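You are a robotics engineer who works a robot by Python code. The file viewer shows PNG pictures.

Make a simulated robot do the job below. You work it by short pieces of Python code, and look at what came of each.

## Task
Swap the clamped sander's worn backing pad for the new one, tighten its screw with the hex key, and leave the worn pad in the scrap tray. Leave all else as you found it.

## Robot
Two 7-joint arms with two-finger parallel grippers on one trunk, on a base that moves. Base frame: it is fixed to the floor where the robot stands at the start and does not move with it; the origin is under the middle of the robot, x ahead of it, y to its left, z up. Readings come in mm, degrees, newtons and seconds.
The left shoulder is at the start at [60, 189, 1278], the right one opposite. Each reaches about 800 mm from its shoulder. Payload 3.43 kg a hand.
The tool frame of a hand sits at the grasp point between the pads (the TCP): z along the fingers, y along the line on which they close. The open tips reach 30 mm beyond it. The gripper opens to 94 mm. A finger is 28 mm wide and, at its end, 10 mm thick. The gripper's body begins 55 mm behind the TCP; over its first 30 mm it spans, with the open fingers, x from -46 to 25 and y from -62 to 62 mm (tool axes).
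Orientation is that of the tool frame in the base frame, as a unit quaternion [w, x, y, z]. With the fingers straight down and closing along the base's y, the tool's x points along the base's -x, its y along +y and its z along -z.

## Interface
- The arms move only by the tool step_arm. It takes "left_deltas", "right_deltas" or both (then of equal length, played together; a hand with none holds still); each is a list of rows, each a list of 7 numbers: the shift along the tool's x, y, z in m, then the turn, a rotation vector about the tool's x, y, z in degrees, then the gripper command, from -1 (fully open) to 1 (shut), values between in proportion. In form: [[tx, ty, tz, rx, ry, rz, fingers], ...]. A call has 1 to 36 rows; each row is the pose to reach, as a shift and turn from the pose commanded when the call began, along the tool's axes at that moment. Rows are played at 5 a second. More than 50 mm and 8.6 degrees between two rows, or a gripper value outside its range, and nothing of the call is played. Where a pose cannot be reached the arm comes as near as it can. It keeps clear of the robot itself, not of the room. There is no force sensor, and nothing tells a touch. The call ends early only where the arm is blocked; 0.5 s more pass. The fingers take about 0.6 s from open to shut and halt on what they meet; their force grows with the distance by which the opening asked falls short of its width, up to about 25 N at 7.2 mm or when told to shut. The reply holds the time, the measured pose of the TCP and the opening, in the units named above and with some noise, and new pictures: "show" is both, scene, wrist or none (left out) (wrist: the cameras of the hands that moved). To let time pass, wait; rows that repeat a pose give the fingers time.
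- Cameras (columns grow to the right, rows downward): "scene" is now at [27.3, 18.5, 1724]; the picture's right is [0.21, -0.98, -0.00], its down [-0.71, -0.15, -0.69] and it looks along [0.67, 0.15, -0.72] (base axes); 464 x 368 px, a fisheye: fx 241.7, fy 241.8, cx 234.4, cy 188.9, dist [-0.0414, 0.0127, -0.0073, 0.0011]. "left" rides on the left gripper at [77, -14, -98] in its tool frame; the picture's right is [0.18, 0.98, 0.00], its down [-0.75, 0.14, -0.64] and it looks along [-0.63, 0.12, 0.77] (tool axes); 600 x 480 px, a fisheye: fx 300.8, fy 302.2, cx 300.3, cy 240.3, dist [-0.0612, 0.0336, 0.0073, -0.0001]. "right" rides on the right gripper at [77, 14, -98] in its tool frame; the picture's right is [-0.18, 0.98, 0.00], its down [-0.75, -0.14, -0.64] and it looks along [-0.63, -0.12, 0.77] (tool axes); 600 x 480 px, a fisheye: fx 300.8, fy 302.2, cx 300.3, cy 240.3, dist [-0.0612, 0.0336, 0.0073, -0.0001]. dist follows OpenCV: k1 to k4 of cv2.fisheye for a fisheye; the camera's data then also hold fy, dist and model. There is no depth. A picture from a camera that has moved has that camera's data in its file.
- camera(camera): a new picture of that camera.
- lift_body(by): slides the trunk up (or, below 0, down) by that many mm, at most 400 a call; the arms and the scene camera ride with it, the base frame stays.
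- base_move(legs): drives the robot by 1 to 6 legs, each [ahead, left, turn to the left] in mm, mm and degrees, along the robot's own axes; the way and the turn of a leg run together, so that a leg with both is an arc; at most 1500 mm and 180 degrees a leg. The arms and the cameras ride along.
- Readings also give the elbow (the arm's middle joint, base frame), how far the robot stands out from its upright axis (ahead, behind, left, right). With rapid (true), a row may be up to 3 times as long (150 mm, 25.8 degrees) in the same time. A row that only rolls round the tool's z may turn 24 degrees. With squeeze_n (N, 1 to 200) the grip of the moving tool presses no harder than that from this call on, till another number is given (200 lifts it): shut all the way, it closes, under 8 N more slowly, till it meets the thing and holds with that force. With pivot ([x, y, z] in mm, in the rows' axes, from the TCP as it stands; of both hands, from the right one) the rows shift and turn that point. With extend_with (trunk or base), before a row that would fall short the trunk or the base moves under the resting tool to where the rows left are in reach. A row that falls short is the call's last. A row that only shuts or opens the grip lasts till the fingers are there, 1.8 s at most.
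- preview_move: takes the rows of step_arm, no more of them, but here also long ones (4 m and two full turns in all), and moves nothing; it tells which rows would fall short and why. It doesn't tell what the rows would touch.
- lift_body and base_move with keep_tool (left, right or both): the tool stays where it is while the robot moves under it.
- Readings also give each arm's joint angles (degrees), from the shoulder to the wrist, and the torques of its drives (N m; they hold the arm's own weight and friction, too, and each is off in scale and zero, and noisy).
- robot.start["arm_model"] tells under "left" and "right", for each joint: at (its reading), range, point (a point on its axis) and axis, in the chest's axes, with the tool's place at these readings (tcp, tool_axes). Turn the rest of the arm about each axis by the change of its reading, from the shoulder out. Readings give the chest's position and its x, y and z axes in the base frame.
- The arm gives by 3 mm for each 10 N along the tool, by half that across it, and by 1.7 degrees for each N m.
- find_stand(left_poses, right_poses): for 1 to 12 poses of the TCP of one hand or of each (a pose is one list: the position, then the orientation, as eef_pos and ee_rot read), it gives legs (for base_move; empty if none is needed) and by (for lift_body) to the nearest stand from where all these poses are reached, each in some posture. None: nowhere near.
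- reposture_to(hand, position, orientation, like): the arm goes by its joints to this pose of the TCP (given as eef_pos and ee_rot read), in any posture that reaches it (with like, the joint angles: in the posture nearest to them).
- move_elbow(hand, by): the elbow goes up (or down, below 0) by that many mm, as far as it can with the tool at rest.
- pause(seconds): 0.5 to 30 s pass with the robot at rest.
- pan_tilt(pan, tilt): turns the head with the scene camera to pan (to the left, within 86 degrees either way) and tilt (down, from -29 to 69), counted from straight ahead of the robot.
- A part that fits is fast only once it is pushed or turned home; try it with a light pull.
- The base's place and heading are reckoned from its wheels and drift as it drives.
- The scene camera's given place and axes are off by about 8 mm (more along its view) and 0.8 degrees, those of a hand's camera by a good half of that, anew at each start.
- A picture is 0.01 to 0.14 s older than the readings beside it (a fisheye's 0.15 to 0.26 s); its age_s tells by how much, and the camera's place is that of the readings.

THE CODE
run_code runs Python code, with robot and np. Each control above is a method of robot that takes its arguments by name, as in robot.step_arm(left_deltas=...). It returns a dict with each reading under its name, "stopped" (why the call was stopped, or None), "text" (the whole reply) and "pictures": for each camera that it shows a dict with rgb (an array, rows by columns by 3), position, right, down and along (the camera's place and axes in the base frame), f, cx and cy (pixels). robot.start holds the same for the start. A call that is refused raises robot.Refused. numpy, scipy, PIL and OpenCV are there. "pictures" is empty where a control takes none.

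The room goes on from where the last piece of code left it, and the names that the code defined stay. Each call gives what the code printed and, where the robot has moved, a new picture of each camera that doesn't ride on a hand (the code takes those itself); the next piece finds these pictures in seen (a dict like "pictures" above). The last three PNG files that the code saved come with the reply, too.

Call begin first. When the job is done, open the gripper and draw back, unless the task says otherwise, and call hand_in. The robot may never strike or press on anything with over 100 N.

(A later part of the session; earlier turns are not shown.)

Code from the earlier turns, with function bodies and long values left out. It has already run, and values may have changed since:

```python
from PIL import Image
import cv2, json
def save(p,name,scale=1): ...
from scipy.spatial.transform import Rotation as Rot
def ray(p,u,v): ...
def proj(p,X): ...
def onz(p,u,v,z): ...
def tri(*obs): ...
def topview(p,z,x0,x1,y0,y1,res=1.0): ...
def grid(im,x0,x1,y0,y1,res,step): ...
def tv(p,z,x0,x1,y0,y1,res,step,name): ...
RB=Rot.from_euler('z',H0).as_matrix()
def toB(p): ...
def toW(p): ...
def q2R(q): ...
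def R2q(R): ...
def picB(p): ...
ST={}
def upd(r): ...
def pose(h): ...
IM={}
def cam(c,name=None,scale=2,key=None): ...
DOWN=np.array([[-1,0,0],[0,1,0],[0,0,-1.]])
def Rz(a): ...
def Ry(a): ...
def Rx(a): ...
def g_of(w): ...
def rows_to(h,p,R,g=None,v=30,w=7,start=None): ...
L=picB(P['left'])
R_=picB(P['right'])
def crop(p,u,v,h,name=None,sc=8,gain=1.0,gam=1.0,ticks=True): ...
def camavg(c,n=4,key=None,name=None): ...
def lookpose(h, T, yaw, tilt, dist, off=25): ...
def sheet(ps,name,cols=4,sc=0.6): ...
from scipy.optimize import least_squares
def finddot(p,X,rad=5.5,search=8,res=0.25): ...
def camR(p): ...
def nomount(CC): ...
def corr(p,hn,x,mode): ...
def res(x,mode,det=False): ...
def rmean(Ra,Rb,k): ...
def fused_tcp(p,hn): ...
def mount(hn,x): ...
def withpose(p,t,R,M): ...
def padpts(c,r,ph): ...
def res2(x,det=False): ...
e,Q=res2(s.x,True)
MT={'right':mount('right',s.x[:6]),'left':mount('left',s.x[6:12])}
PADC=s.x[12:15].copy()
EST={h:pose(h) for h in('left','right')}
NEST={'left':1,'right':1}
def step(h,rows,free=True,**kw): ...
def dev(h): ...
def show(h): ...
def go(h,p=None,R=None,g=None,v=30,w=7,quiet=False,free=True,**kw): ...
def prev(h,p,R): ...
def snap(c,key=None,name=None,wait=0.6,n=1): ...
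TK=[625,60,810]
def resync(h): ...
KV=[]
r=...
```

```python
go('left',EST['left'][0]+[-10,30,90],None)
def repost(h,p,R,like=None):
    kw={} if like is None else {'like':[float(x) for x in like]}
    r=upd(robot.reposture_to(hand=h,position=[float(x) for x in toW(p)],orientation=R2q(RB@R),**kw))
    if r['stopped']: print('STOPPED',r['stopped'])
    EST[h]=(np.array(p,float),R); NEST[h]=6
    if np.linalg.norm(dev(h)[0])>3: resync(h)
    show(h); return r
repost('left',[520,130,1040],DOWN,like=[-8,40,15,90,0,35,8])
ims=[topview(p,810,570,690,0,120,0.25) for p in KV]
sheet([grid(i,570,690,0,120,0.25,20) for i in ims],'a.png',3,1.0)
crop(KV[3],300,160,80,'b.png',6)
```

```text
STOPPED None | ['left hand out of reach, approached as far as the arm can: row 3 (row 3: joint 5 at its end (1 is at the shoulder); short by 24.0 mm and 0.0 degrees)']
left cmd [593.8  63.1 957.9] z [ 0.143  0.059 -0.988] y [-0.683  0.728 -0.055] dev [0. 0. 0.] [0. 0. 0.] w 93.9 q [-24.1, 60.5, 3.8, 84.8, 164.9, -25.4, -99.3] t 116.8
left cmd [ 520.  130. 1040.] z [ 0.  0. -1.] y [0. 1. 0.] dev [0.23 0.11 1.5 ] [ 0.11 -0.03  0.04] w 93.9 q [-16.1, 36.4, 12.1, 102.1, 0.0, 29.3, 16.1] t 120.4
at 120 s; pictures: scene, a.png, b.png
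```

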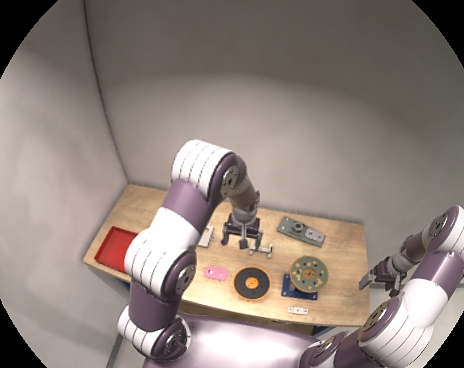

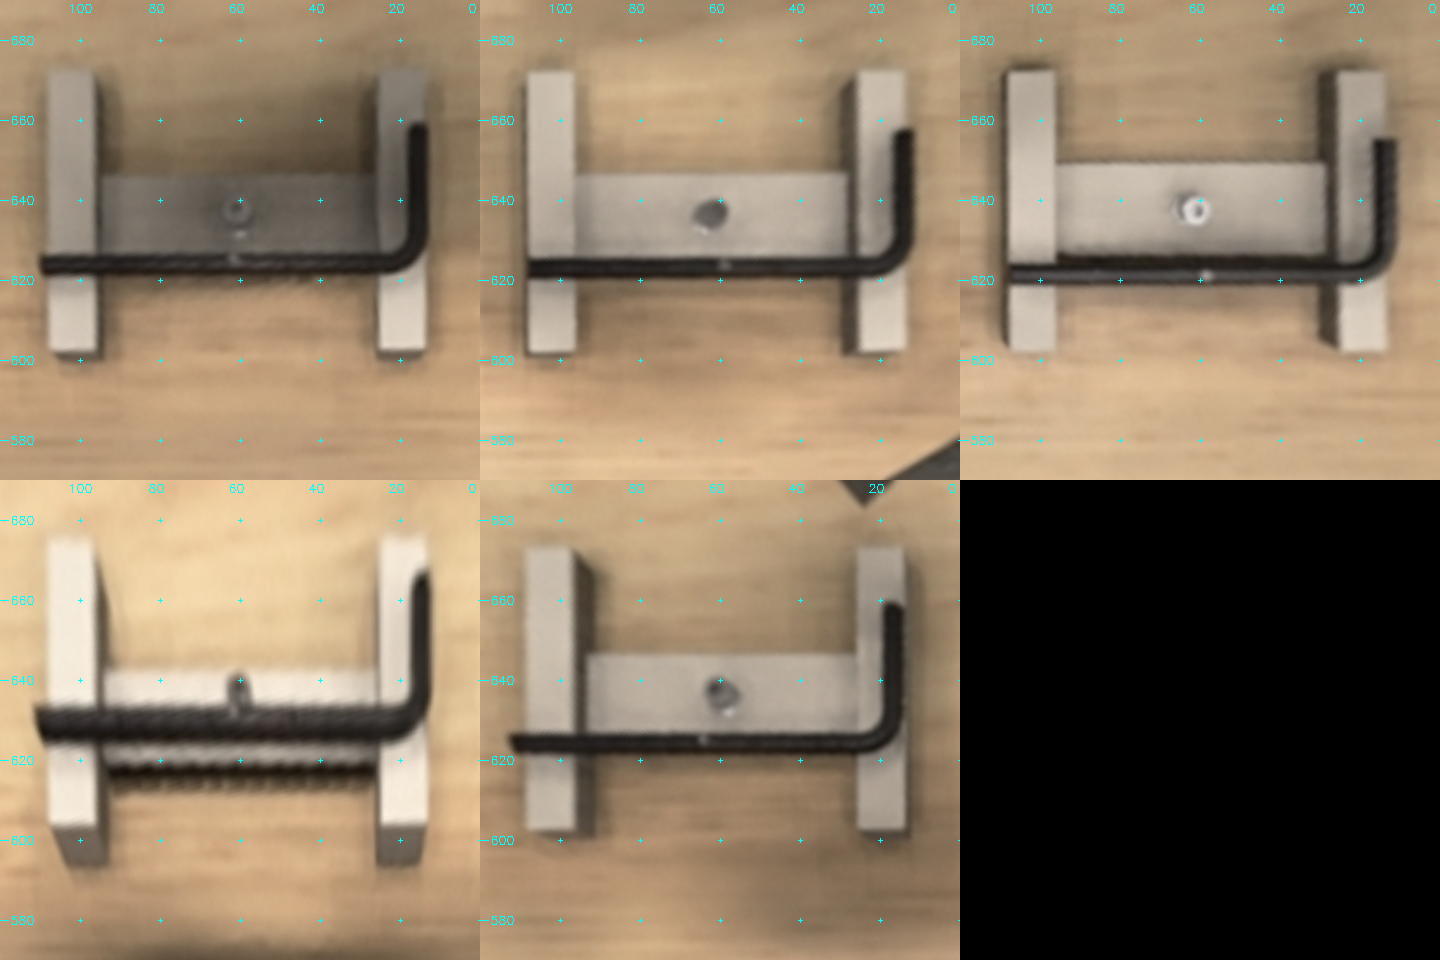

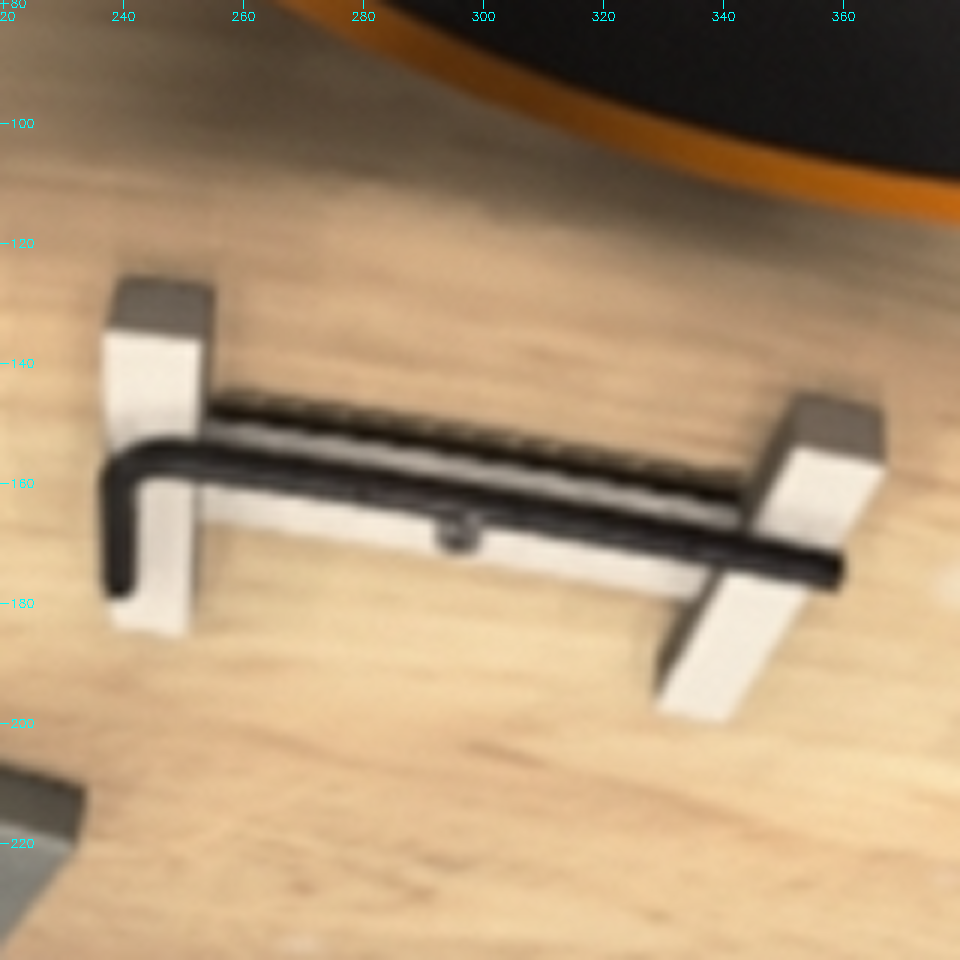

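```python
def tvpt(p,z,x,y): return (p,*proj(p,[x,y,z]))
def px2xy(c,r,i,x1=690,y1=120,res=.25,W=480): return x1-(r-(i//3)*W)*res, y1-(c-(i%3)*W)*res
def tri_tv(pts,z=810): return tri(*[tvpt(KV[i],z,*px2xy(c,r,i)) for i,(c,r) in pts.items()])
print('long end',tri_tv({0:(41,265),1:(527,268),2:(1009,274),3:(38,722),4:(511,743)}))
print('short end',tri_tv({0:(418,124),1:(904,129),2:(1386,139),3:(421,574),4:(894,603)}))
print('rail corner',tri_tv({0:(49,350),1:(527,352),2:(1008,350),3:(49,824),4:(526,829)}))
print('rail foot',tri_tv({0:(103,360),3:(108,866),4:(594,837)}))
def prof(p,X,dirv,along,L=8,half=9):
    o=p['position']; v=np.array(X)-o; v/=np.linalg.norm(v); n=np.cross(v,dirv); n/=np.linalg.norm(n)
    s=np.arange(-half,half,0.1); a=np.arange(-L,L,0.25)
    Pn=np.array(X)+s[:,None,None]*n+a[None,:,None]*np.array(dirv)
    uv=proj(p,Pn).astype(np.float32); g=cv2.remap(p['rgb'][...,0].astype(np.float32),uv[...,0],uv[...,1],cv2.INTER_CUBIC).mean(1)
    return s,g,n
for i,p in enumerate(KV):
    for X,dv,LL in (([622,102,814],[0,1,0.],2.5),([645,16,814],[1,0,0.],7)):
        s,g,n=prof(p,X,dv,None,LL,6)
        out=[]
        for gm in (1,2.2):
            gg=(g/255)**gm; lo=gg.min(); k=gg.argmin(); 
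            l=gg[:k].max() if k else lo; r_=gg[k:].max()
            a=np.where(gg[:k]>(l+lo)/2)[0]; b=np.where(gg[k:]>(r_+lo)/2)[0]
            out.append((round(s[k+b[0]]-s[a[-1]]-0.1,1),round((s[k+b[0]]+s[a[-1]])/2,1)))
        print(i,dv,'view angle',round(np.degrees(np.arcsin(abs(n[2])))),out)
```

```text
long end (array([622.1, 108.5, 814.6]), [0.4, 0.5, 0.4, 0.7, 0.4])
short end (array([655.8,  16.2, 815.1]), [0.0, 0.7, 0.7, 0.9, 0.8])
rail corner (array([602.5, 107.9, 810.6]), [0.3, 0.7, 0.3, 0.8, 0.2])
rail foot (array([603. ,  96.2, 802.1]), [0.3, 0.1, 0.3])
0 [0, 1, 0.0] view angle 25 [(np.float64(4.9), np.float64(-0.1)), (np.float64(5.5), np.float64(-0.1))]
0 [1, 0, 0.0] view angle 7 [(np.float64(5.1), np.float64(-0.2)), (np.float64(5.8), np.float64(-0.2))]
1 [0, 1, 0.0] view angle 17 [(np.float64(5.1), np.float64(-0.2)), (np.float64(5.8), np.float64(-0.2))]
1 [1, 0, 0.0] view angle 31 [(np.float64(4.7), np.float64(-0.5)), (np.float64(5.5), np.float64(-0.5))]
2 [0, 1, 0.0] view angle 11 [(np.float64(5.4), np.float64(0.3)), (np.float64(6.1), np.float64(0.4))]
2 [1, 0, 0.0] view angle 34 [(np.float64(4.7), np.float64(-0.5)), (np.float64(5.4), np.float64(-0.5))]
3 [0, 1, 0.0] view angle 56 [(np.float64(5.1), np.float64(0.3)), (np.float64(5.9), np.float64(0.3))]
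3 [1, 0, 0.0] view angle 12 [(np.float64(4.9), np.float64(0.2)), (np.float64(5.6), np.float64(0.2))]
4 [0, 1, 0.0] view angle 24 [(np.float64(4.8), np.float64(0.2)), (np.float64(5.5), np.float64(0.2))]
4 [1, 0, 0.0] view angle 12 [(np.float64(5.3), np.float64(0.1)), (np.float64(6.0), np.float64(0.1))]
at 120 s; pictures: none, as the robot has not moved
```

```python
def samp(p,Pts,ch=None):
    uv=proj(p,Pts).astype(np.float32); im=p['rgb'].astype(np.float32)
    im=im.mean(2) if ch is None else im[...,ch]
    return cv2.remap(im,uv[...,0],uv[...,1],cv2.INTER_LANCZOS4)
def hexphase(p,C,r0=2.2,r1=3.2):
    a=np.radians(np.arange(0,360,5.)); rr=np.arange(r0,r1,0.1)
    Pts=np.array(C)+rr[:,None,None]*np.stack([np.cos(a),np.sin(a),0*a],-1)[None]
    g=samp(p,Pts,2); m=g.mean(0)
    c=(m*np.exp(6j*a)).mean(); slope=g[-1].mean()-g[0].mean()
    return c,slope
tot=0;acc=[]
for p in Q['right'][:8]+Q['left'][:8]:
    c,sl=hexphase(p,[PADC[0],PADC[1],941])
    print(round(abs(c),2),'corner dir',round(np.degrees(np.angle(-c))/6%60,1),'slope',round(sl,1)); tot+=-c*np.sign(sl)
    t=topview(p,941,PADC[0]-8,PADC[0]+8,PADC[1]-8,PADC[1]+8,16/360).astype(np.float32); acc.append((t/t.max()*255).astype(np.uint8))
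print(np.degrees(np.angle(tot))/6%60,abs(tot))
sheet(acc,'a.png',4,0.9)
```

```text
0.37 corner dir 14.2 slope 12.7
0.89 corner dir 34.9 slope 1.4
0.44 corner dir 32.9 slope 9.2
1.14 corner dir 7.1 slope 15.2
0.54 corner dir 11.9 slope 16.5
0.32 corner dir 42.9 slope 16.3
0.97 corner dir 33.1 slope 5.6
0.53 corner dir 2.9 slope 3.8
0.09 corner dir 8.4 slope 17.4
0.88 corner dir 16.8 slope 16.2
0.34 corner dir 3.6 slope 18.7
1.71 corner dir 28.3 slope 15.1
0.39 corner dir 19.5 slope 7.5
0.3 corner dir 12.5 slope 18.0
0.57 corner dir 17.2 slope 20.9
0.62 corner dir 0.7 slope 24.9
19.652324140965877 3.641807197588206
at 120 s; pictures: a.png
```

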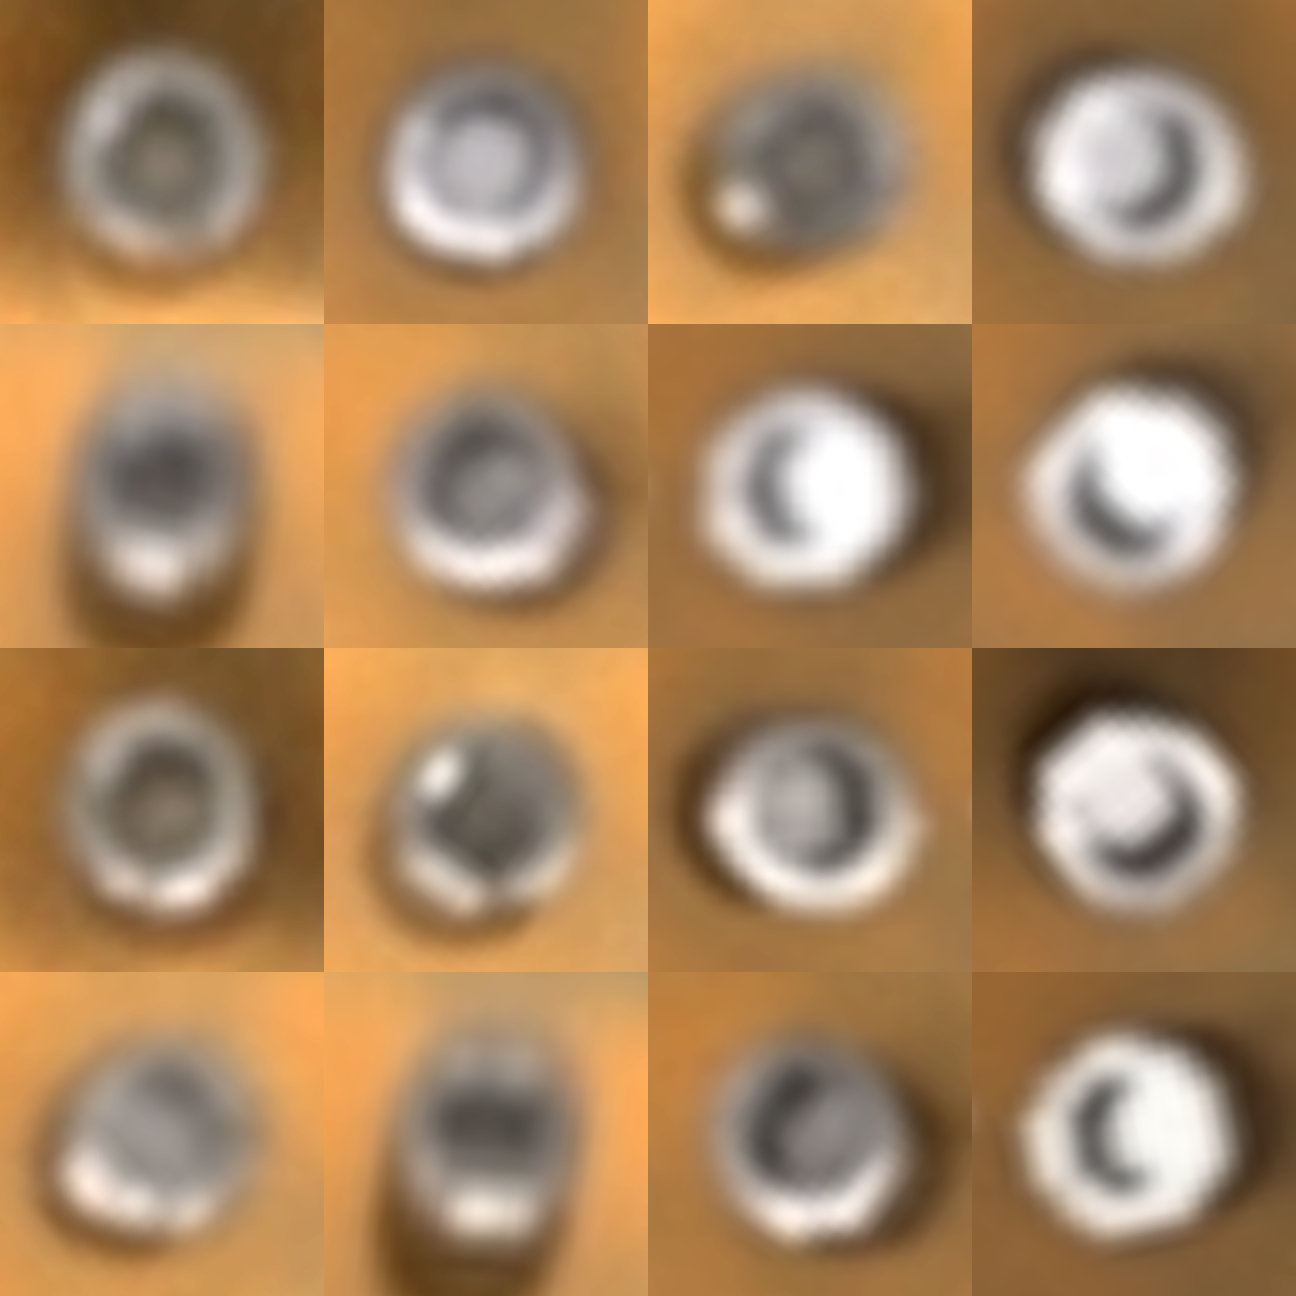

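```python
PR=42.1
def dotobs(p,C,ph,thr=0.88,search=5,rad=5.2):
    ob=[]
    for k,X in enumerate(padpts(C,PR,ph)):
        try: uv,sc,Y=finddot(p,X,rad=rad,search=search)
        except Exception as e: continue
        if sc>thr and 3<uv[0]<596 and 3<uv[1]<476: ob.append((k,uv))
    return ob
def locate(p,C,ph,fixz=False,**kw):
    ob=dotobs(p,C,ph,**kw)
    def f(x):
        X=padpts([x[0],x[1],C[2] if fixz else x[2]],PR,x[3]); return np.r_[np.ravel([proj(p,X[k])-uv for k,uv in ob]),(x[2]-C[2])*0.01]
    s=least_squares(f,np.r_[C,ph]); return s.x,len(ob),float(np.sqrt((s.fun**2).mean()))
go('right',[440,-200,1060],DOWN,quiet=True)
RV=[]
for yw,pp in [(0,[490,-130,1000]),(-70,[490,-130,1000]),(-140,[490,-130,1000]),(70,[490,-130,1000]),(140,[490,-130,1000]),(0,[520,-130,1000])]:
    go('right',pp,Rz(yw)@DOWN,quiet=True) if abs(yw-(RV[-1]['yw'] if RV else 0))<179 else (go('right',pp,DOWN,quiet=True),go('right',pp,Rz(yw)@DOWN,quiet=True))
    p=snap('right',n=3); p['yw']=yw; RV.append(p)
    x,n,e=locate(p,PADC,0); p2=withpose(p,*p['cmd'],MT['right']); x2,_,_=locate(p2,PADC,0)
    print(yw,x.round(2),n,round(e,2),'| cmd',x2.round(2))
```

```text
0 [ 4.8810e+02 -1.2985e+02  9.4261e+02  3.0000e-02] 5 0.33 | cmd [ 4.8845e+02 -1.3006e+02  9.4260e+02  1.0000e-02]
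-70 [ 4.8802e+02 -1.3002e+02  9.4319e+02 -1.3000e-01] 6 0.47 | cmd [ 4.8741e+02 -1.2986e+02  9.4290e+02  1.1000e-01]
-140 [ 488.37 -130.84  942.73   -0.  ] 6 0.32 | cmd [ 4.8834e+02 -1.2995e+02  9.4301e+02  4.0000e-01]
70 [ 4.8780e+02 -1.2974e+02  9.4369e+02 -2.0000e-01] 6 0.31 | cmd [ 4.8781e+02 -1.3011e+02  9.4288e+02 -2.5000e-01]
140 [ 4.8777e+02 -1.2995e+02  9.4301e+02 -9.0000e-02] 5 0.44 | cmd [ 4.8821e+02 -1.2929e+02  9.4312e+02 -7.0000e-02]
0 [ 4.8791e+02 -1.2959e+02  9.4294e+02 -2.3000e-01] 4 0.24 | cmd [ 4.8798e+02 -1.2927e+02  9.4295e+02 -2.0000e-02]
at 146 s; pictures: scene
```

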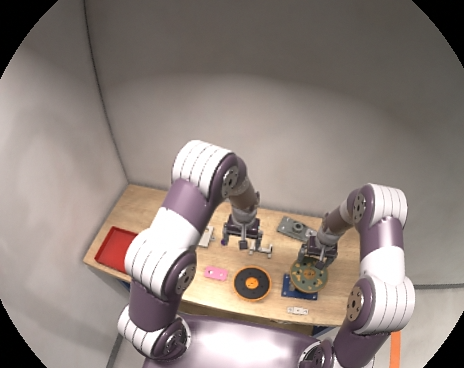

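```python
np.set_printoptions(suppress=True,linewidth=200)
PADC=np.array([488.0,-129.9,942.9])
def boxpts(x0,x1,y0,y1,z0,z1,st=3):
    g=np.meshgrid(*[np.linspace(a,b,int((b-a)/st)+2) for a,b in((x0,x1),(y0,y1),(z0,z1))]); return np.stack([a.ravel() for a in g],1)
def handpts(h,w):
    c=MT[h][0]
    return np.vstack([boxpts(-14,14,w/2,w/2+11,0,30),boxpts(-14,14,-w/2-11,-w/2,0,30),boxpts(-14,14,w/2,w/2+17,-55,0),boxpts(-14,14,-w/2-17,-w/2,-55,0),boxpts(-46,25,-62,62,-85,-55,6),boxpts(-50,50,-62,62,-135,-85,8),boxpts(c[0]-22,c[0]+25,c[1]-22,c[1]+22,c[2]-40,c[2]+15,6)])
def padclear(h,p,R,w,C=None,zb=905):
    C=PADC if C is None else C
    X=handpts(h,w)@R.T+p; dr=np.hypot(X[:,0]-C[0],X[:,1]-C[1])-75.5; dz=np.maximum(X[:,2]-C[2],zb-X[:,2])
    return float(np.where((dr>0)&(dz>0),np.hypot(dr,dz),np.maximum(dr,dz)).min())
p0=RV[0]
for tl in(0,-8,-15,-22):
  for cz in (90,75,60):
    R=Ry(-tl)@DOWN
    for cx in np.arange(-20,60,1.):
        c=PADC+[cx,12,cz]; t=c-R@MT['right'][0]
        if padclear('right',t,R,94)>7: break
    q=withpose(p0,t,R,MT['right']); print(tl,cz,cx,t.round(),proj(q,PADC).round(),np.linalg.norm(c-PADC).round())
```

```text
0 90 15.0 [ 574. -135.  936.] [244.  -4.] 92.0
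0 75 15.0 [ 574. -135.  921.] [234. -11.] 77.0
0 60 15.0 [ 574. -135.  906.] [218. -21.] 63.0
-8 90 32.0 [ 576. -135.  927.] [243. -15.] 96.0
-8 75 30.0 [ 574. -135.  912.] [233. -24.] 82.0
-8 60 28.0 [ 572. -135.  897.] [217. -37.] 67.0
-15 90 47.0 [ 578. -135.  921.] [244. -21.] 102.0
-15 75 43.0 [ 574. -135.  906.] [234. -30.] 87.0
-15 60 41.0 [ 572. -135.  891.] [219. -50.] 74.0
-22 90 59.0 [ 576. -135.  916.] [248. -14.] 108.0
-22 75 56.0 [ 573. -135.  901.] [238. -31.] 94.0
-22 60 56.0 [ 573. -135.  886.] [222. -61.] 83.0
at 146 s; pictures: none, as the robot has not moved
```

```python
rng=np.random.default_rng(0); best=[]
HP={w:handpts('right',w)[::3] for w in (0,94)}
def pc(X):
    dr=np.hypot(X[:,0]-PADC[0],X[:,1]-PADC[1])-75.5; dz=np.maximum(X[:,2]-PADC[2],905-X[:,2])
    return float(np.where((dr>0)&(dz>0),np.hypot(dr,dz),np.maximum(dr,dz)).min())
for i in range(40000):
    R=Ry(-rng.uniform(-25,35))@Rx(rng.uniform(-35,35))@DOWN; d=rng.uniform(60,125); a=np.radians(rng.uniform(0,28)); b=rng.uniform(0,6.283)
    c=PADC+d*np.array([np.sin(a)*np.cos(b),np.sin(a)*np.sin(b),np.cos(a)]); t=c-R@MT['right'][0]
    uv=proj(withpose(p0,t,R,MT['right']),PADC)
    if uv[1]<22 or np.hypot(uv[0]-300,uv[1]-240)>285: continue
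    for w in(0,94):
        if pc(HP[w]@R.T+t)>7: best.append((d/np.sqrt(np.cos(a)),d,np.degrees(a),w,t,R,uv))
best.sort(key=lambda x:x[0])
for b in best[:12]: print(round(b[1]),round(b[2]),b[3],b[4].round(),b[5][:,2].round(2),b[6].round())
```

```text
64 24 94 [ 572. -126.  950.] [ 0.48  0.15 -0.86] [214.  23.]
64 28 94 [ 577. -125.  941.] [ 0.42 -0.04 -0.91] [167.  22.]
70 28 94 [ 571. -126.  959.] [ 0.52  0.05 -0.85] [203.  23.]
72 23 0 [ 551. -195.  970.] [ 0.31 -0.56 -0.77] [472.  33.]
75 25 0 [ 551. -197.  973.] [ 0.35 -0.52 -0.78] [481.  29.]
76 26 0 [ 548. -201.  966.] [ 0.3  -0.51 -0.81] [499.  54.]
80 16 0 [571. -92. 970.] [ 0.39  0.52 -0.76] [105.  33.]
81 22 0 [564. -93. 972.] [ 0.41  0.53 -0.74] [117.  51.]
79 27 0 [ 540. -208.  964.] [ 0.23 -0.56 -0.8 ] [523.  90.]
81 25 0 [560. -73. 963.] [ 0.34  0.56 -0.76] [ 55. 113.]
85 9 0 [ 553. -197.  965.] [ 0.11 -0.55 -0.83] [481.  37.]
85 16 0 [ 546. -204.  962.] [ 0.12 -0.53 -0.84] [508.  68.]
at 146 s; pictures: none, as the robot has not moved
```

```python
cand=[]
for tl in (10,15,20,25):
  R=Ry(-tl)@DOWN; bb=None
  for cx in np.arange(-50,10,1.):
    for cz in np.arange(55,130,2.):
        c=PADC+[cx,17,cz]; t=c-R@MT['right'][0]
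        uv=proj(withpose(p0,t,R,MT['right']),PADC)
        if uv[1]<25: continue
        d=np.linalg.norm(c-PADC)
        if bb is not None and d>=bb[0]: continue
        if pc(HP[94]@R.T+t)>10: bb=(d,tl,cx,cz,t,uv,R)
  print(bb[:6]); cand.append(bb)
```

```text
(np.float64(122.98780427343203), 10, np.float64(-14.0), np.float64(121.0), array([ 560.45756771, -129.78848846,  980.24935232]), array([249.72127496,  26.19736508]))
(np.float64(116.56328753085178), 15, np.float64(-23.0), np.float64(113.0), array([ 558.41920489, -129.78848846,  980.10294182]), array([247.19279276,  26.35872475]))
(np.float64(110.7925990308018), 20, np.float64(-31.0), np.float64(105.0), array([ 556.66986552, -129.78848846,  980.53339269]), array([244.71870064,  26.71784862]))
(np.float64(105.55567251455518), 25, np.float64(-38.0), np.float64(97.0), array([ 555.16197828, -129.78848846,  981.47654413]), array([242.23872751,  27.09185086]))
at 146 s; pictures: none, as the robot has not moved
```

```python
AM=robot.start['arm_model']
def chest(): return toB(ST['chest position']), RB.T@np.array(ST['chest axes']).T
def fk(h,q,pts=False):
    m=AM[h]; R=np.eye(3); t=np.zeros(3); J=[]
    for i in range(7):
        a=np.array(m['axis'][i]); pt=np.array(m['point'][i]); J.append(R@pt+t)
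        Ri=Rot.from_rotvec(a/np.linalg.norm(a)*np.radians(q[i]-m['at'][i])).as_matrix()
        t=t+R@(pt-Ri@pt); R=R@Ri
    c,Rc=chest(); p=c+Rc@(R@np.array(m['tcp'])+t); RR=Rc@R@np.array(m['tool_axes']).T
    if pts: return p,RR,[c+Rc@j for j in J]
    return p,RR
def ik(h,p,R,q0,wq=0.01):
    rg=np.array(AM[h]['range']); q0=np.clip(q0,rg[:,0]+1.1,rg[:,1]-1.1)
    def f(q):
        a,b=fk(h,q); return np.r_[a-p,3*Rot.from_matrix(R.T@b).as_rotvec(degrees=True),wq*(q-q0)]
    s=least_squares(f,q0,bounds=(rg[:,0]+1,rg[:,1]-1)); return s.x.round(1),round(float(np.linalg.norm(s.fun[:6])),1)
for h in('left','right'): print(fk(h,ST[h+'_joint angles'])[0],pose(h)[0])
print(chest())
def frame(z,x=None,y=None):
    z=np.array(z,float);z/=np.linalg.norm(z)
    if x is not None: x=np.array(x,float);x-=z*(x@z);x/=np.linalg.norm(x);y=np.cross(z,x)
    else: y=np.array(y,float);y-=z*(y@z);y/=np.linalg.norm(y);x=np.cross(y,z)
    return np.stack([x,y,z],1)
Rs=frame([0.2,-0.75,-0.62],x=[0,0,-1])
print(ik('left',np.array([440,70,925]),Rs,ST['left_joint angles']))
prev('left',[440,70,925],Rs)
```

```text
[ 519.12255343  129.96409126 1041.39078415] [ 520.00850544  130.11362062 1039.3       ]
[ 518.51198752 -130.57206231 1001.16400603] [ 520.11295435 -129.55784313  998.9       ]
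(array([  77.71813134,   50.35069077, 1258.8       ]), array([[ 0.99996778, -0.00290985,  0.00195801],
       [ 0.00290985,  0.99996778, -0.00036906],
       [-0.002     ,  0.0003    ,  1.        ]]))
(array([ -3.4,  54.4,  32.8, 105.5, -63.2, -56.3, -14.6]), 0.0)
every row is in reach
at 146 s; pictures: scene
```

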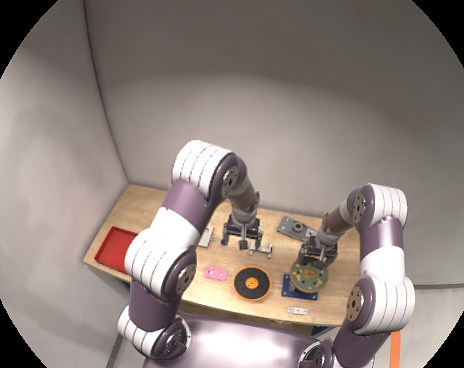

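```python
def Rhold(az,dep=0,up=False):
    # fingers point along azimuth az (deg from +x), dipped by dep; closing line vertical
    z=[np.cos(np.radians(az))*np.cos(np.radians(dep)),np.sin(np.radians(az))*np.cos(np.radians(dep)),-np.sin(np.radians(dep))]
    return frame(z,y=[0,0,1 if up else -1])
for az in (-90,-70,-50,-30):
    R=Rhold(az); p=PADC+[0,0,-8]-85*R[:,2]
    for q0 in ([0,60,30,100,-70,-70,0],[0,60,30,100,100,40,0]):
        print(az,p.round(),ik('left',p,R,np.array(q0,float)))
```

```text
-90 [488. -45. 935.] (array([-12.9,  87.4,  13.4,  75.2, -77.3, -89.1,  93.8]), 0.0)
-90 [488. -45. 935.] (array([-20.6,  41.3,  94. ,  16.4, 104.9,  54. , -61.9]), 83.2)
-70 [459. -50. 935.] (array([-21.1,  81.6,  24. ,  87.9, -49.9, -98.8,  79.7]), 0.0)
-70 [459. -50. 935.] (array([-25.7,  33.7,  94. ,  34.6, 128.4,  54. , -75. ]), 77.1)
-50 [433. -65. 935.] (array([ -41.7,   77.4,   35.7,   88.1,   -9. , -111. ,   86.7]), 0.0)
-50 [433. -65. 935.] (array([-39.1,  28. ,  94. ,  46.8, 163. ,  54. , -85.5]), 83.8)
-30 [414. -87. 935.] (array([ -65.9,   71.9,   44.9,   77. ,   36.5, -101.2,   98.1]), 0.0)
-30 [414. -87. 935.] (array([-40.2,  28.4,  94. ,  46.1, 163. ,  54. , -80.7]), 112.6)
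at 146 s; pictures: none, as the robot has not moved
```

```python
R=Rhold(-90,10); p=np.array([488,110,1030]); q,e=ik('left',p,R,np.array([-10,80,15,75,-77,-89,94.]));print(q,e)
repost('left',p,R,like=q)
snap('left','ls1','a.png')
go('left',[488,40,935],Rhold(-90,0))
snap('left','ls2','b.png',n=3)
```

```text
[  11.4   60.9   18.2   95.8 -102.4  -81.1   95. ] 0.0
left cmd [ 488.  110. 1030.] z [ 0.    -0.985 -0.174] y [-0.     0.174 -0.985] dev [-0.16 -0.31  0.6 ] [ 0.15 -0.21  0.05] w 93.9 q [11.3, 63.0, 12.7, 100.2, -102.0, -80.8, 93.7] t 149.1
left cmd [488.   40.1 935. ] z [-0. -1.  0.] y [ 0.001 -0.    -1.   ] dev [ 0.17  0.82 -0.17] [-0.05 -0.2  -0.11] w 93.9 q [0.7, 84.4, 16.4, 77.1, -91.0, -90.2, 91.8] t 150.9
at 151 s; pictures: scene, a.png, b.png
```

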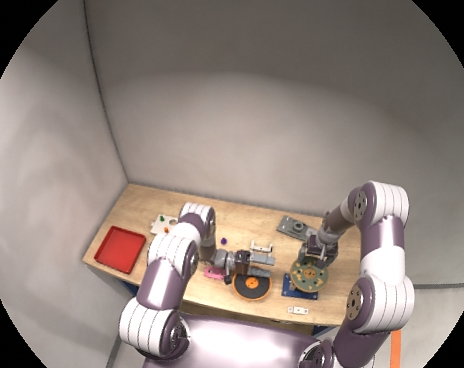

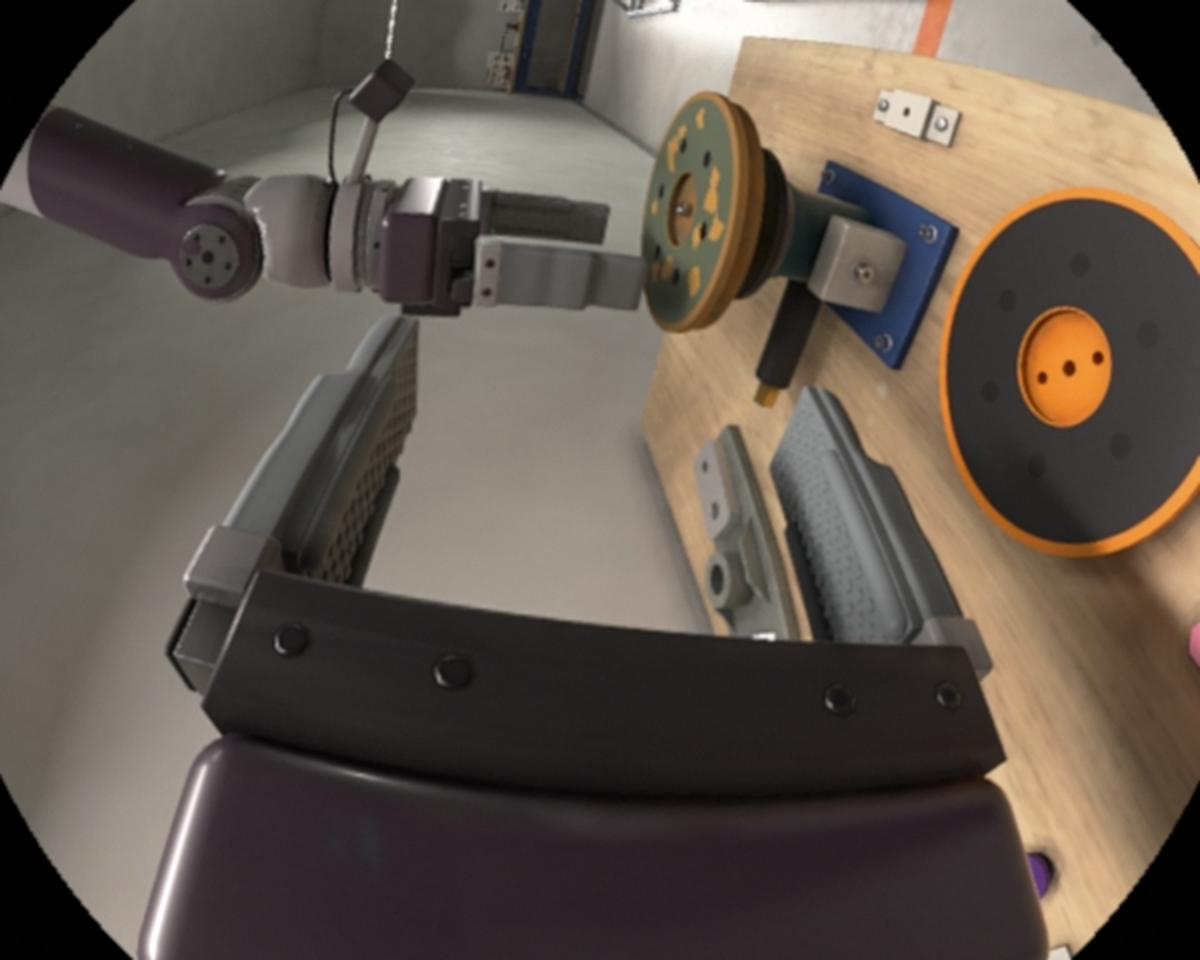

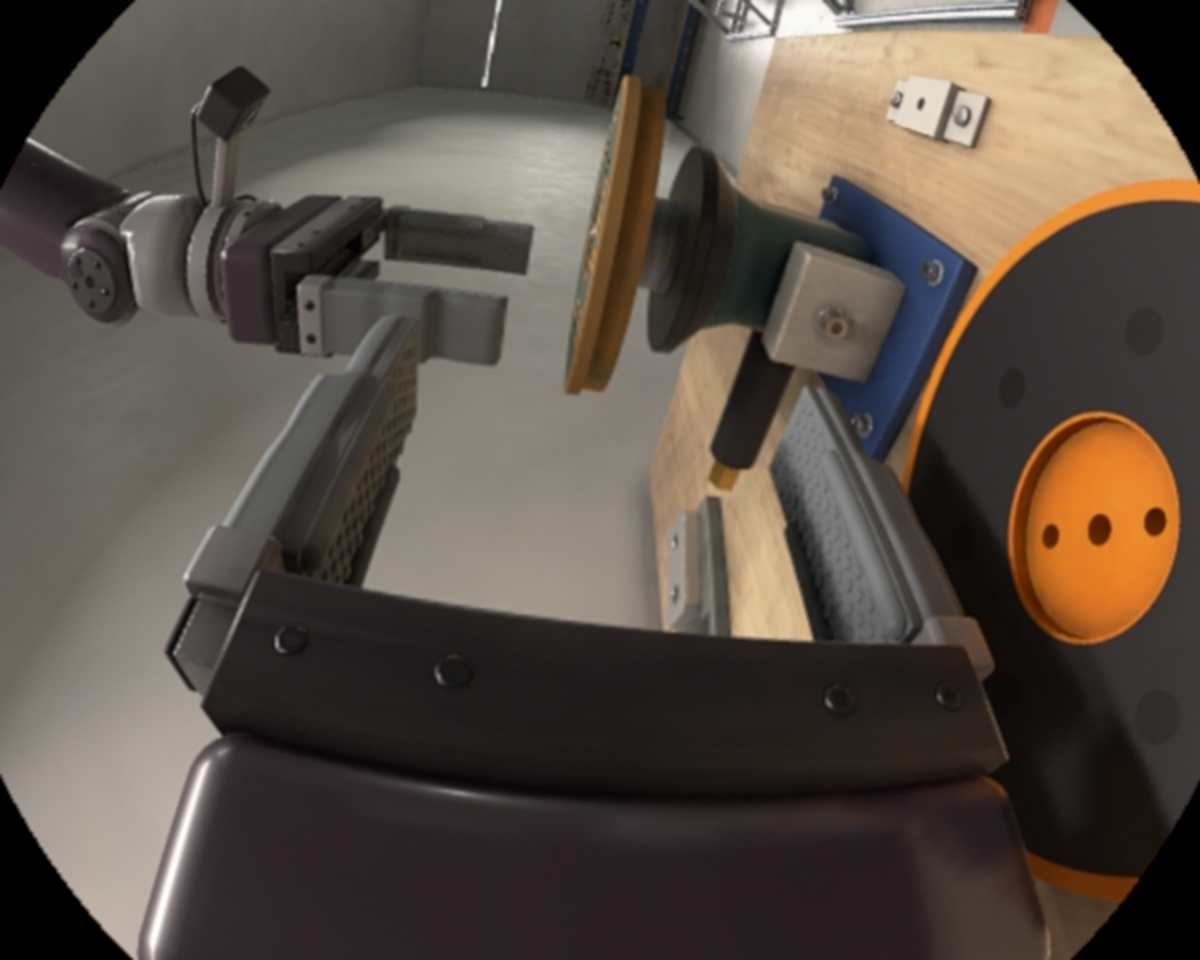

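```python
def planeview(p,O,U,V,u0,u1,v0,v1,res,step=None,gam=1.0):
    us=np.arange(u0,u1,res); vs=np.arange(v1,v0,-res)
    Pn=np.array(O,float)+us[None,:,None]*np.array(U,float)+vs[:,None,None]*np.array(V,float)
    uv=proj(p,Pn).astype(np.float32); im=cv2.remap(p['rgb'],uv[...,0],uv[...,1],cv2.INTER_CUBIC)
    if gam!=1: im=((im/255.)**gam*255).astype(np.uint8)
    im=im.copy()
    if step:
        for v in np.arange(np.ceil(v0/step)*step,v1,step):
            r=int(round((v1-v)/res)); cv2.line(im,(0,r),(6,r),(0,255,255),1); cv2.putText(im,str(int(v)),(8,r+4),0,0.4,(0,255,255),1)
            for u in np.arange(np.ceil(u0/step)*step,u1,step): cv2.drawMarker(im,(int(round((u-u0)/res)),r),(0,255,255),0,3,1)
        for u in np.arange(np.ceil(u0/step)*step,u1,step): cv2.putText(im,str(int(u)),(int((u-u0)/res)-10,12),0,0.4,(0,255,255),1)
    return im
def sideview(p,X,hw,z0,z1,res,step=10,gam=1.0):
    d=np.array([X[0],X[1],0])-p['position']*[1,1,0]; d/=np.linalg.norm(d); U=np.cross(d,[0,0,1])
    return planeview(p,[X[0],X[1],0],U,[0,0,1],-hw,hw,z0,z1,res,step,gam)
go('left',[488,30,905],None)
p=snap('left','ls3',n=3)
Image.fromarray(np.vstack([sideview(IM[k],PADC,110,870,980,0.2,10,0.7) for k in('ls2','ls3')])).save('a.png')
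Image.fromarray(planeview(IM['ls1'],[0,-130,0],[-1,0,0],[0,0,1],-620,-400,930,1260,0.3,20,0.7)).save('b.png')
go('left',[488,60,990],None)
```

```text
left cmd [488.2  30.1 905. ] z [-0. -1.  0.] y [ 0. -0. -1.] dev [ 1.25  0.48 -0.  ] [-0.13  0.06 -0.03] w 93.9 q [-1.1, 90.9, 15.0, 70.7, -89.1, -90.1, 93.2] t 152.3
left cmd [488.   60.1 990. ] z [-0.    -1.     0.001] y [ 0.    -0.001 -1.   ] dev [0.01 0.61 0.09] [-0.05  0.04  0.13] w 93.9 q [3.9, 73.0, 18.7, 86.8, -94.0, -90.1, 91.5] t 154.1
at 154 s; pictures: scene, a.png, b.png
```

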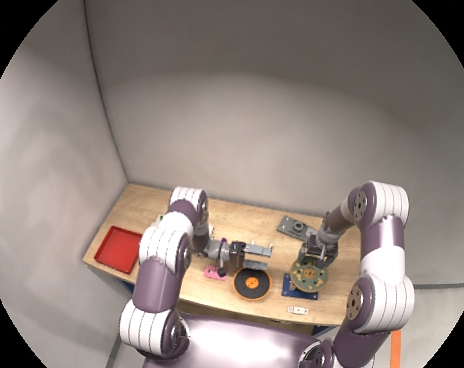

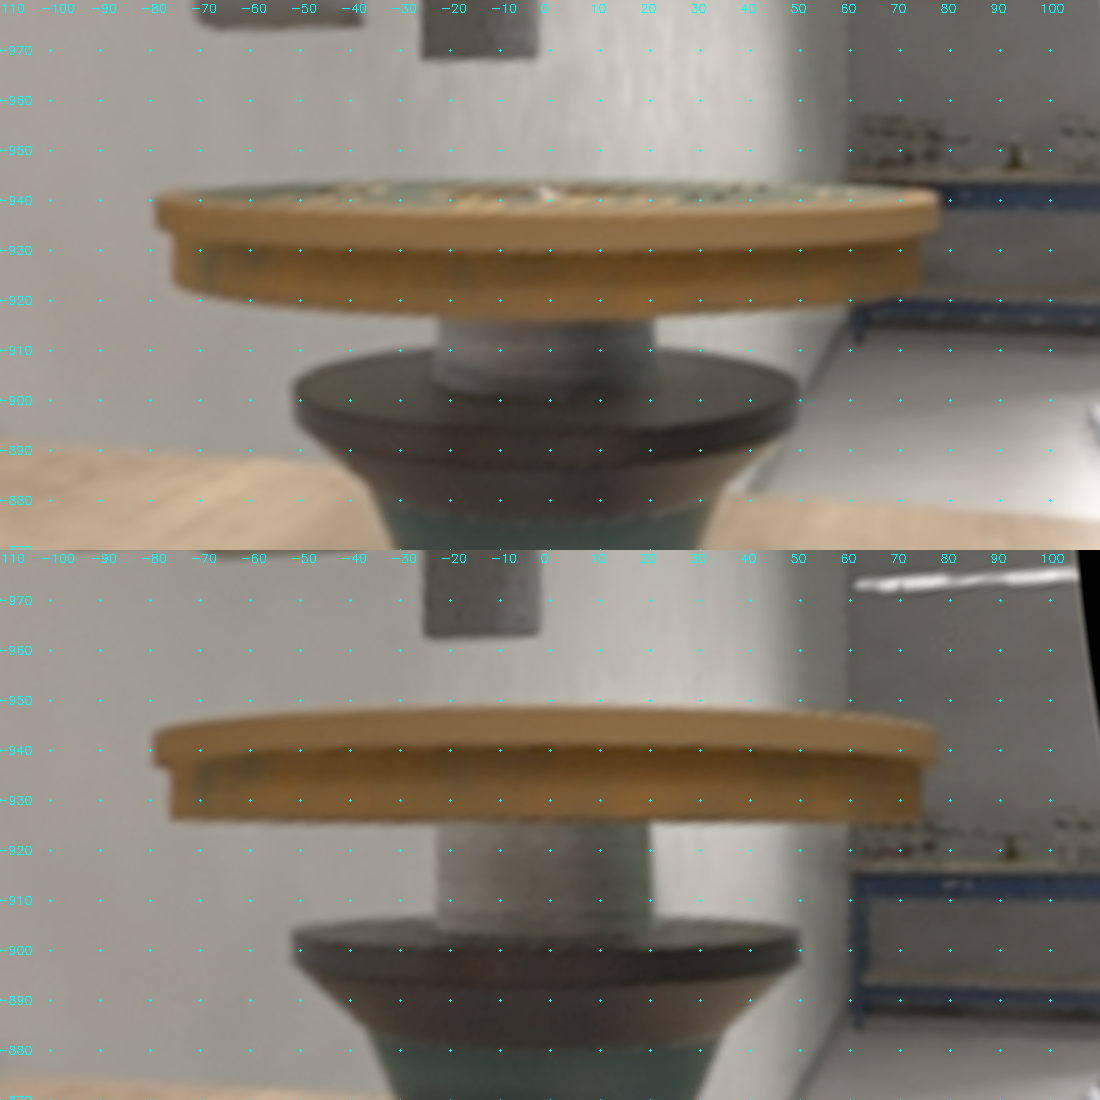

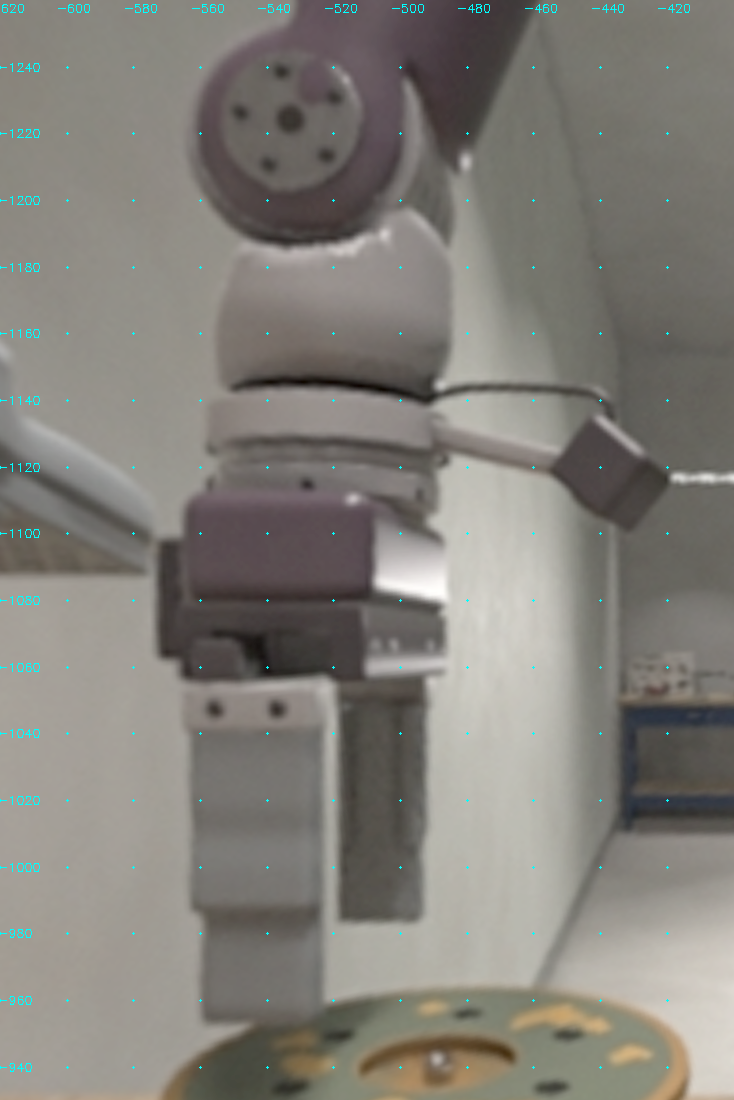

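```python
R=Ry(-27)@DOWN
for t in ([574,-130,960],[576,-130,952],[578,-130,946],[570,-130,970]):
    t=np.array(t,float); q=withpose(p0,t,R,MT['right']); print(t,round(padclear('right',t,R,94,zb=926),1),proj(q,PADC).round(),(q['position']-PADC).round())
go('right',[560,-130,1000],R)
go('right',[570,-130,972],R)
p=snap('right','c1',n=4); save(p,'a.png',2)
p=snap('left',wait=0); save(p,'b.png',2)
```

```text
[ 574. -130.  960.] 15.0 [214.  -1.] [-21.  17.  72.]
[ 576. -130.  952.] 13.4 [206.   3.] [-19.  17.  64.]
[ 578. -130.  946.] 12.6 [198.   5.] [-17.  17.  58.]
[ 570. -130.  970.] 15.9 [224.  -0.] [-25.  17.  82.]
right cmd [ 559.8 -130.1 1000.1] z [ 0.454  0.001 -0.891] y [-0.001  1.     0.001] dev [-1.3  -0.45  0.96] [0.21 0.19 0.26] w 94.1 q [-0.7, 5.4, 65.7, 82.3, -1.5, -0.4, 2.1] t 155.6
right cmd [ 570.  -130.   971.9] z [ 0.454  0.001 -0.891] y [-0.001  1.     0.001] dev [ 0.07  0.08 -0.44] [0.21 0.19 0.26] w 94.1 q [-0.7, 13.8, 64.5, 78.5, -0.5, -3.8, 1.1] t 156.4
at 157 s; pictures: scene, a.png, b.png
```

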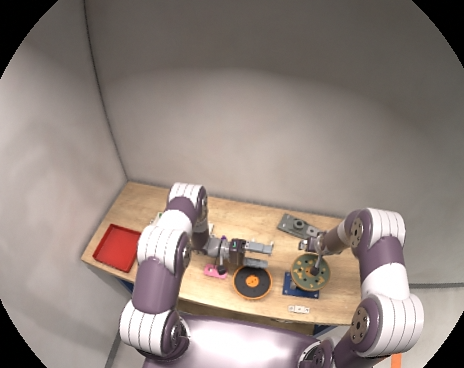

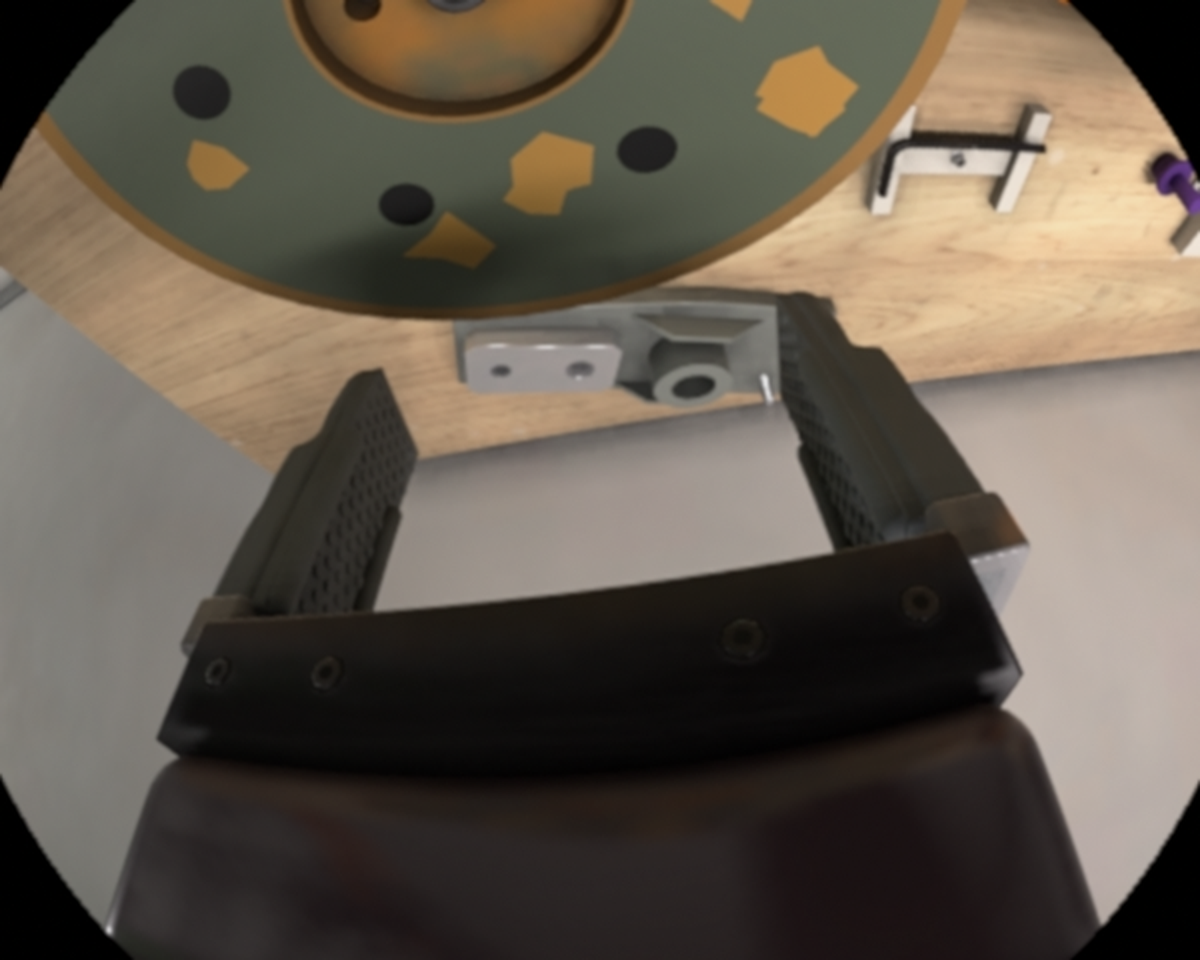

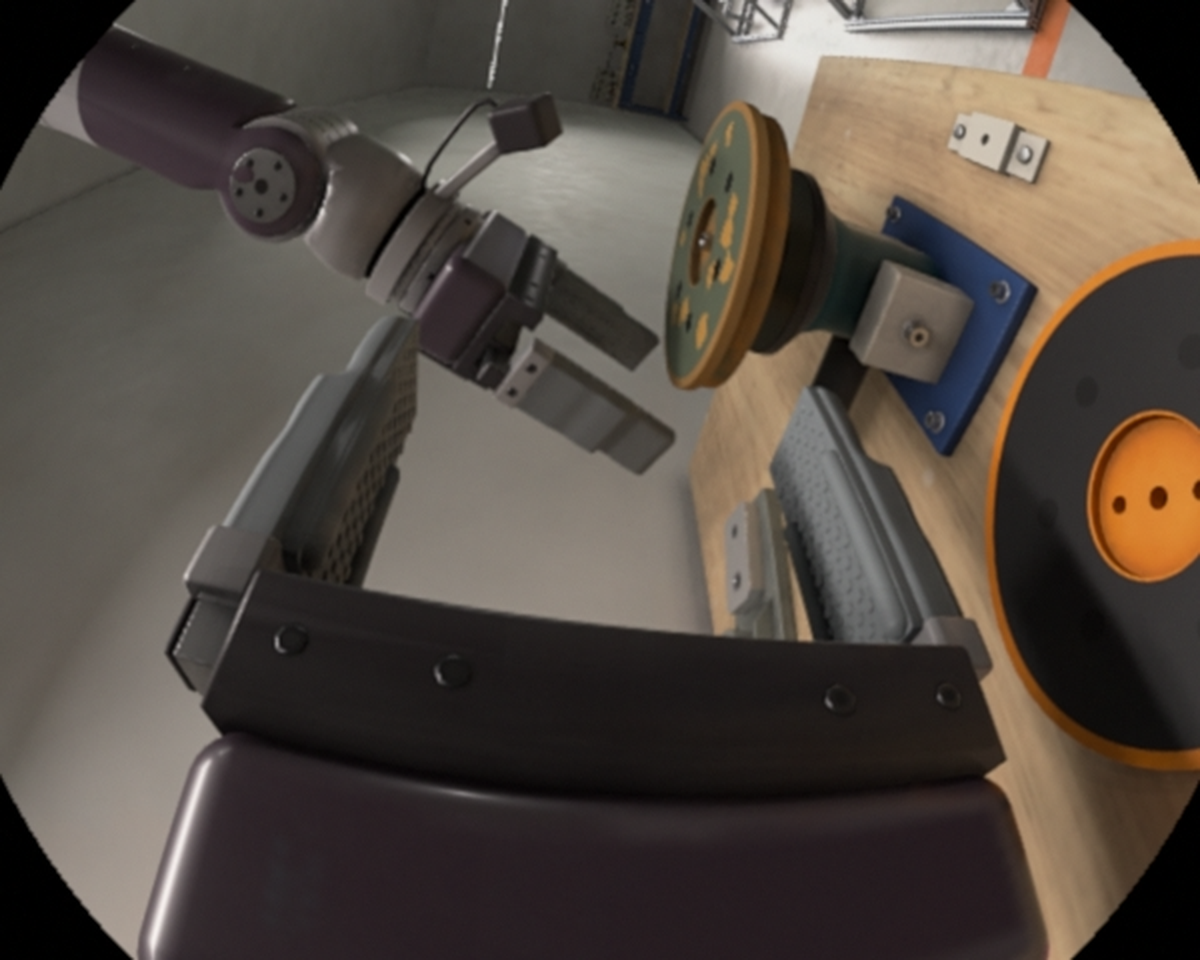

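```python
for t in ([561,-130,972],[562,-130,969],[560,-130,975],[569,-130,952]):
    t=np.array(t,float); q=withpose(p0,t,R,MT['right']); print(t,round(padclear('right',t,R,94,zb=926),1),proj(q,PADC).round(),(q['position']-PADC).round())
go('right',[561,-130,972],R)
p=snap('right','c1',n=6)
def refine(p,C,ph,**kw):
    # correct the camera pose so that the pad's dots fit (prior: the readings)
    ob=dotobs(p,C,ph,**kw); X=padpts(C,PR,ph); t,R=p['T']; M=MT[p['hand']]
    def mk(x): return withpose(p,t+x[:3],Rot.from_rotvec(x[3:],degrees=True).as_matrix()@R,M)
    def f(x):
        q=mk(x); return np.r_[np.ravel([proj(q,X[k])-uv for k,uv in ob])/0.2,x[:3]/0.7,x[3:]/0.1]
    s=least_squares(f,np.zeros(6)); q=mk(s.x); q['fit']=(len(ob),s.x.round(2),float(np.sqrt((s.fun[:-6]**2).mean())*0.2) if ob else None); return q
q=refine(p,PADC,0);print(q['fit'])
def hv(q,z=941.5,h=8,N=480):
    t=topview(q,z,PADC[0]-h,PADC[0]+h,PADC[1]-h,PADC[1]+h,2*h/N).astype(np.float32)[:N,:N]; t-=t.min(); return (t/t.max()*255).astype(np.uint8)
Image.fromarray(hv(q,N=640)).save('a.png'); print(hexphase(q,[*PADC[:2],941.5]))
```

```text
[ 561. -130.  972.] 9.7 [234.  23.] [-34.  17.  84.]
[ 562. -130.  969.] 9.3 [232.  24.] [-33.  17.  81.]
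[ 560. -130.  975.] 10.1 [236.  22.] [-35.  17.  87.]
[ 569. -130.  952.] 8.0 [217.  29.] [-26.  17.  64.]
right cmd [ 560.9 -130.1  971.9] z [ 0.454  0.001 -0.891] y [-0.001  1.     0.001] dev [-0.57 -0.42 -0.44] [0.21 0.19 0.26] w 94.1 q [-0.8, 12.3, 65.4, 80.2, -0.1, -5.0, 0.8] t 157.6
(3, array([ 1.64, -0.24,  0.14,  0.04,  0.02, -0.01]), 0.1823462206059172)
(np.complex128(1.8555320233894252-1.872220242002359j), np.float32(24.154175))
at 158 s; pictures: scene, a.png
```

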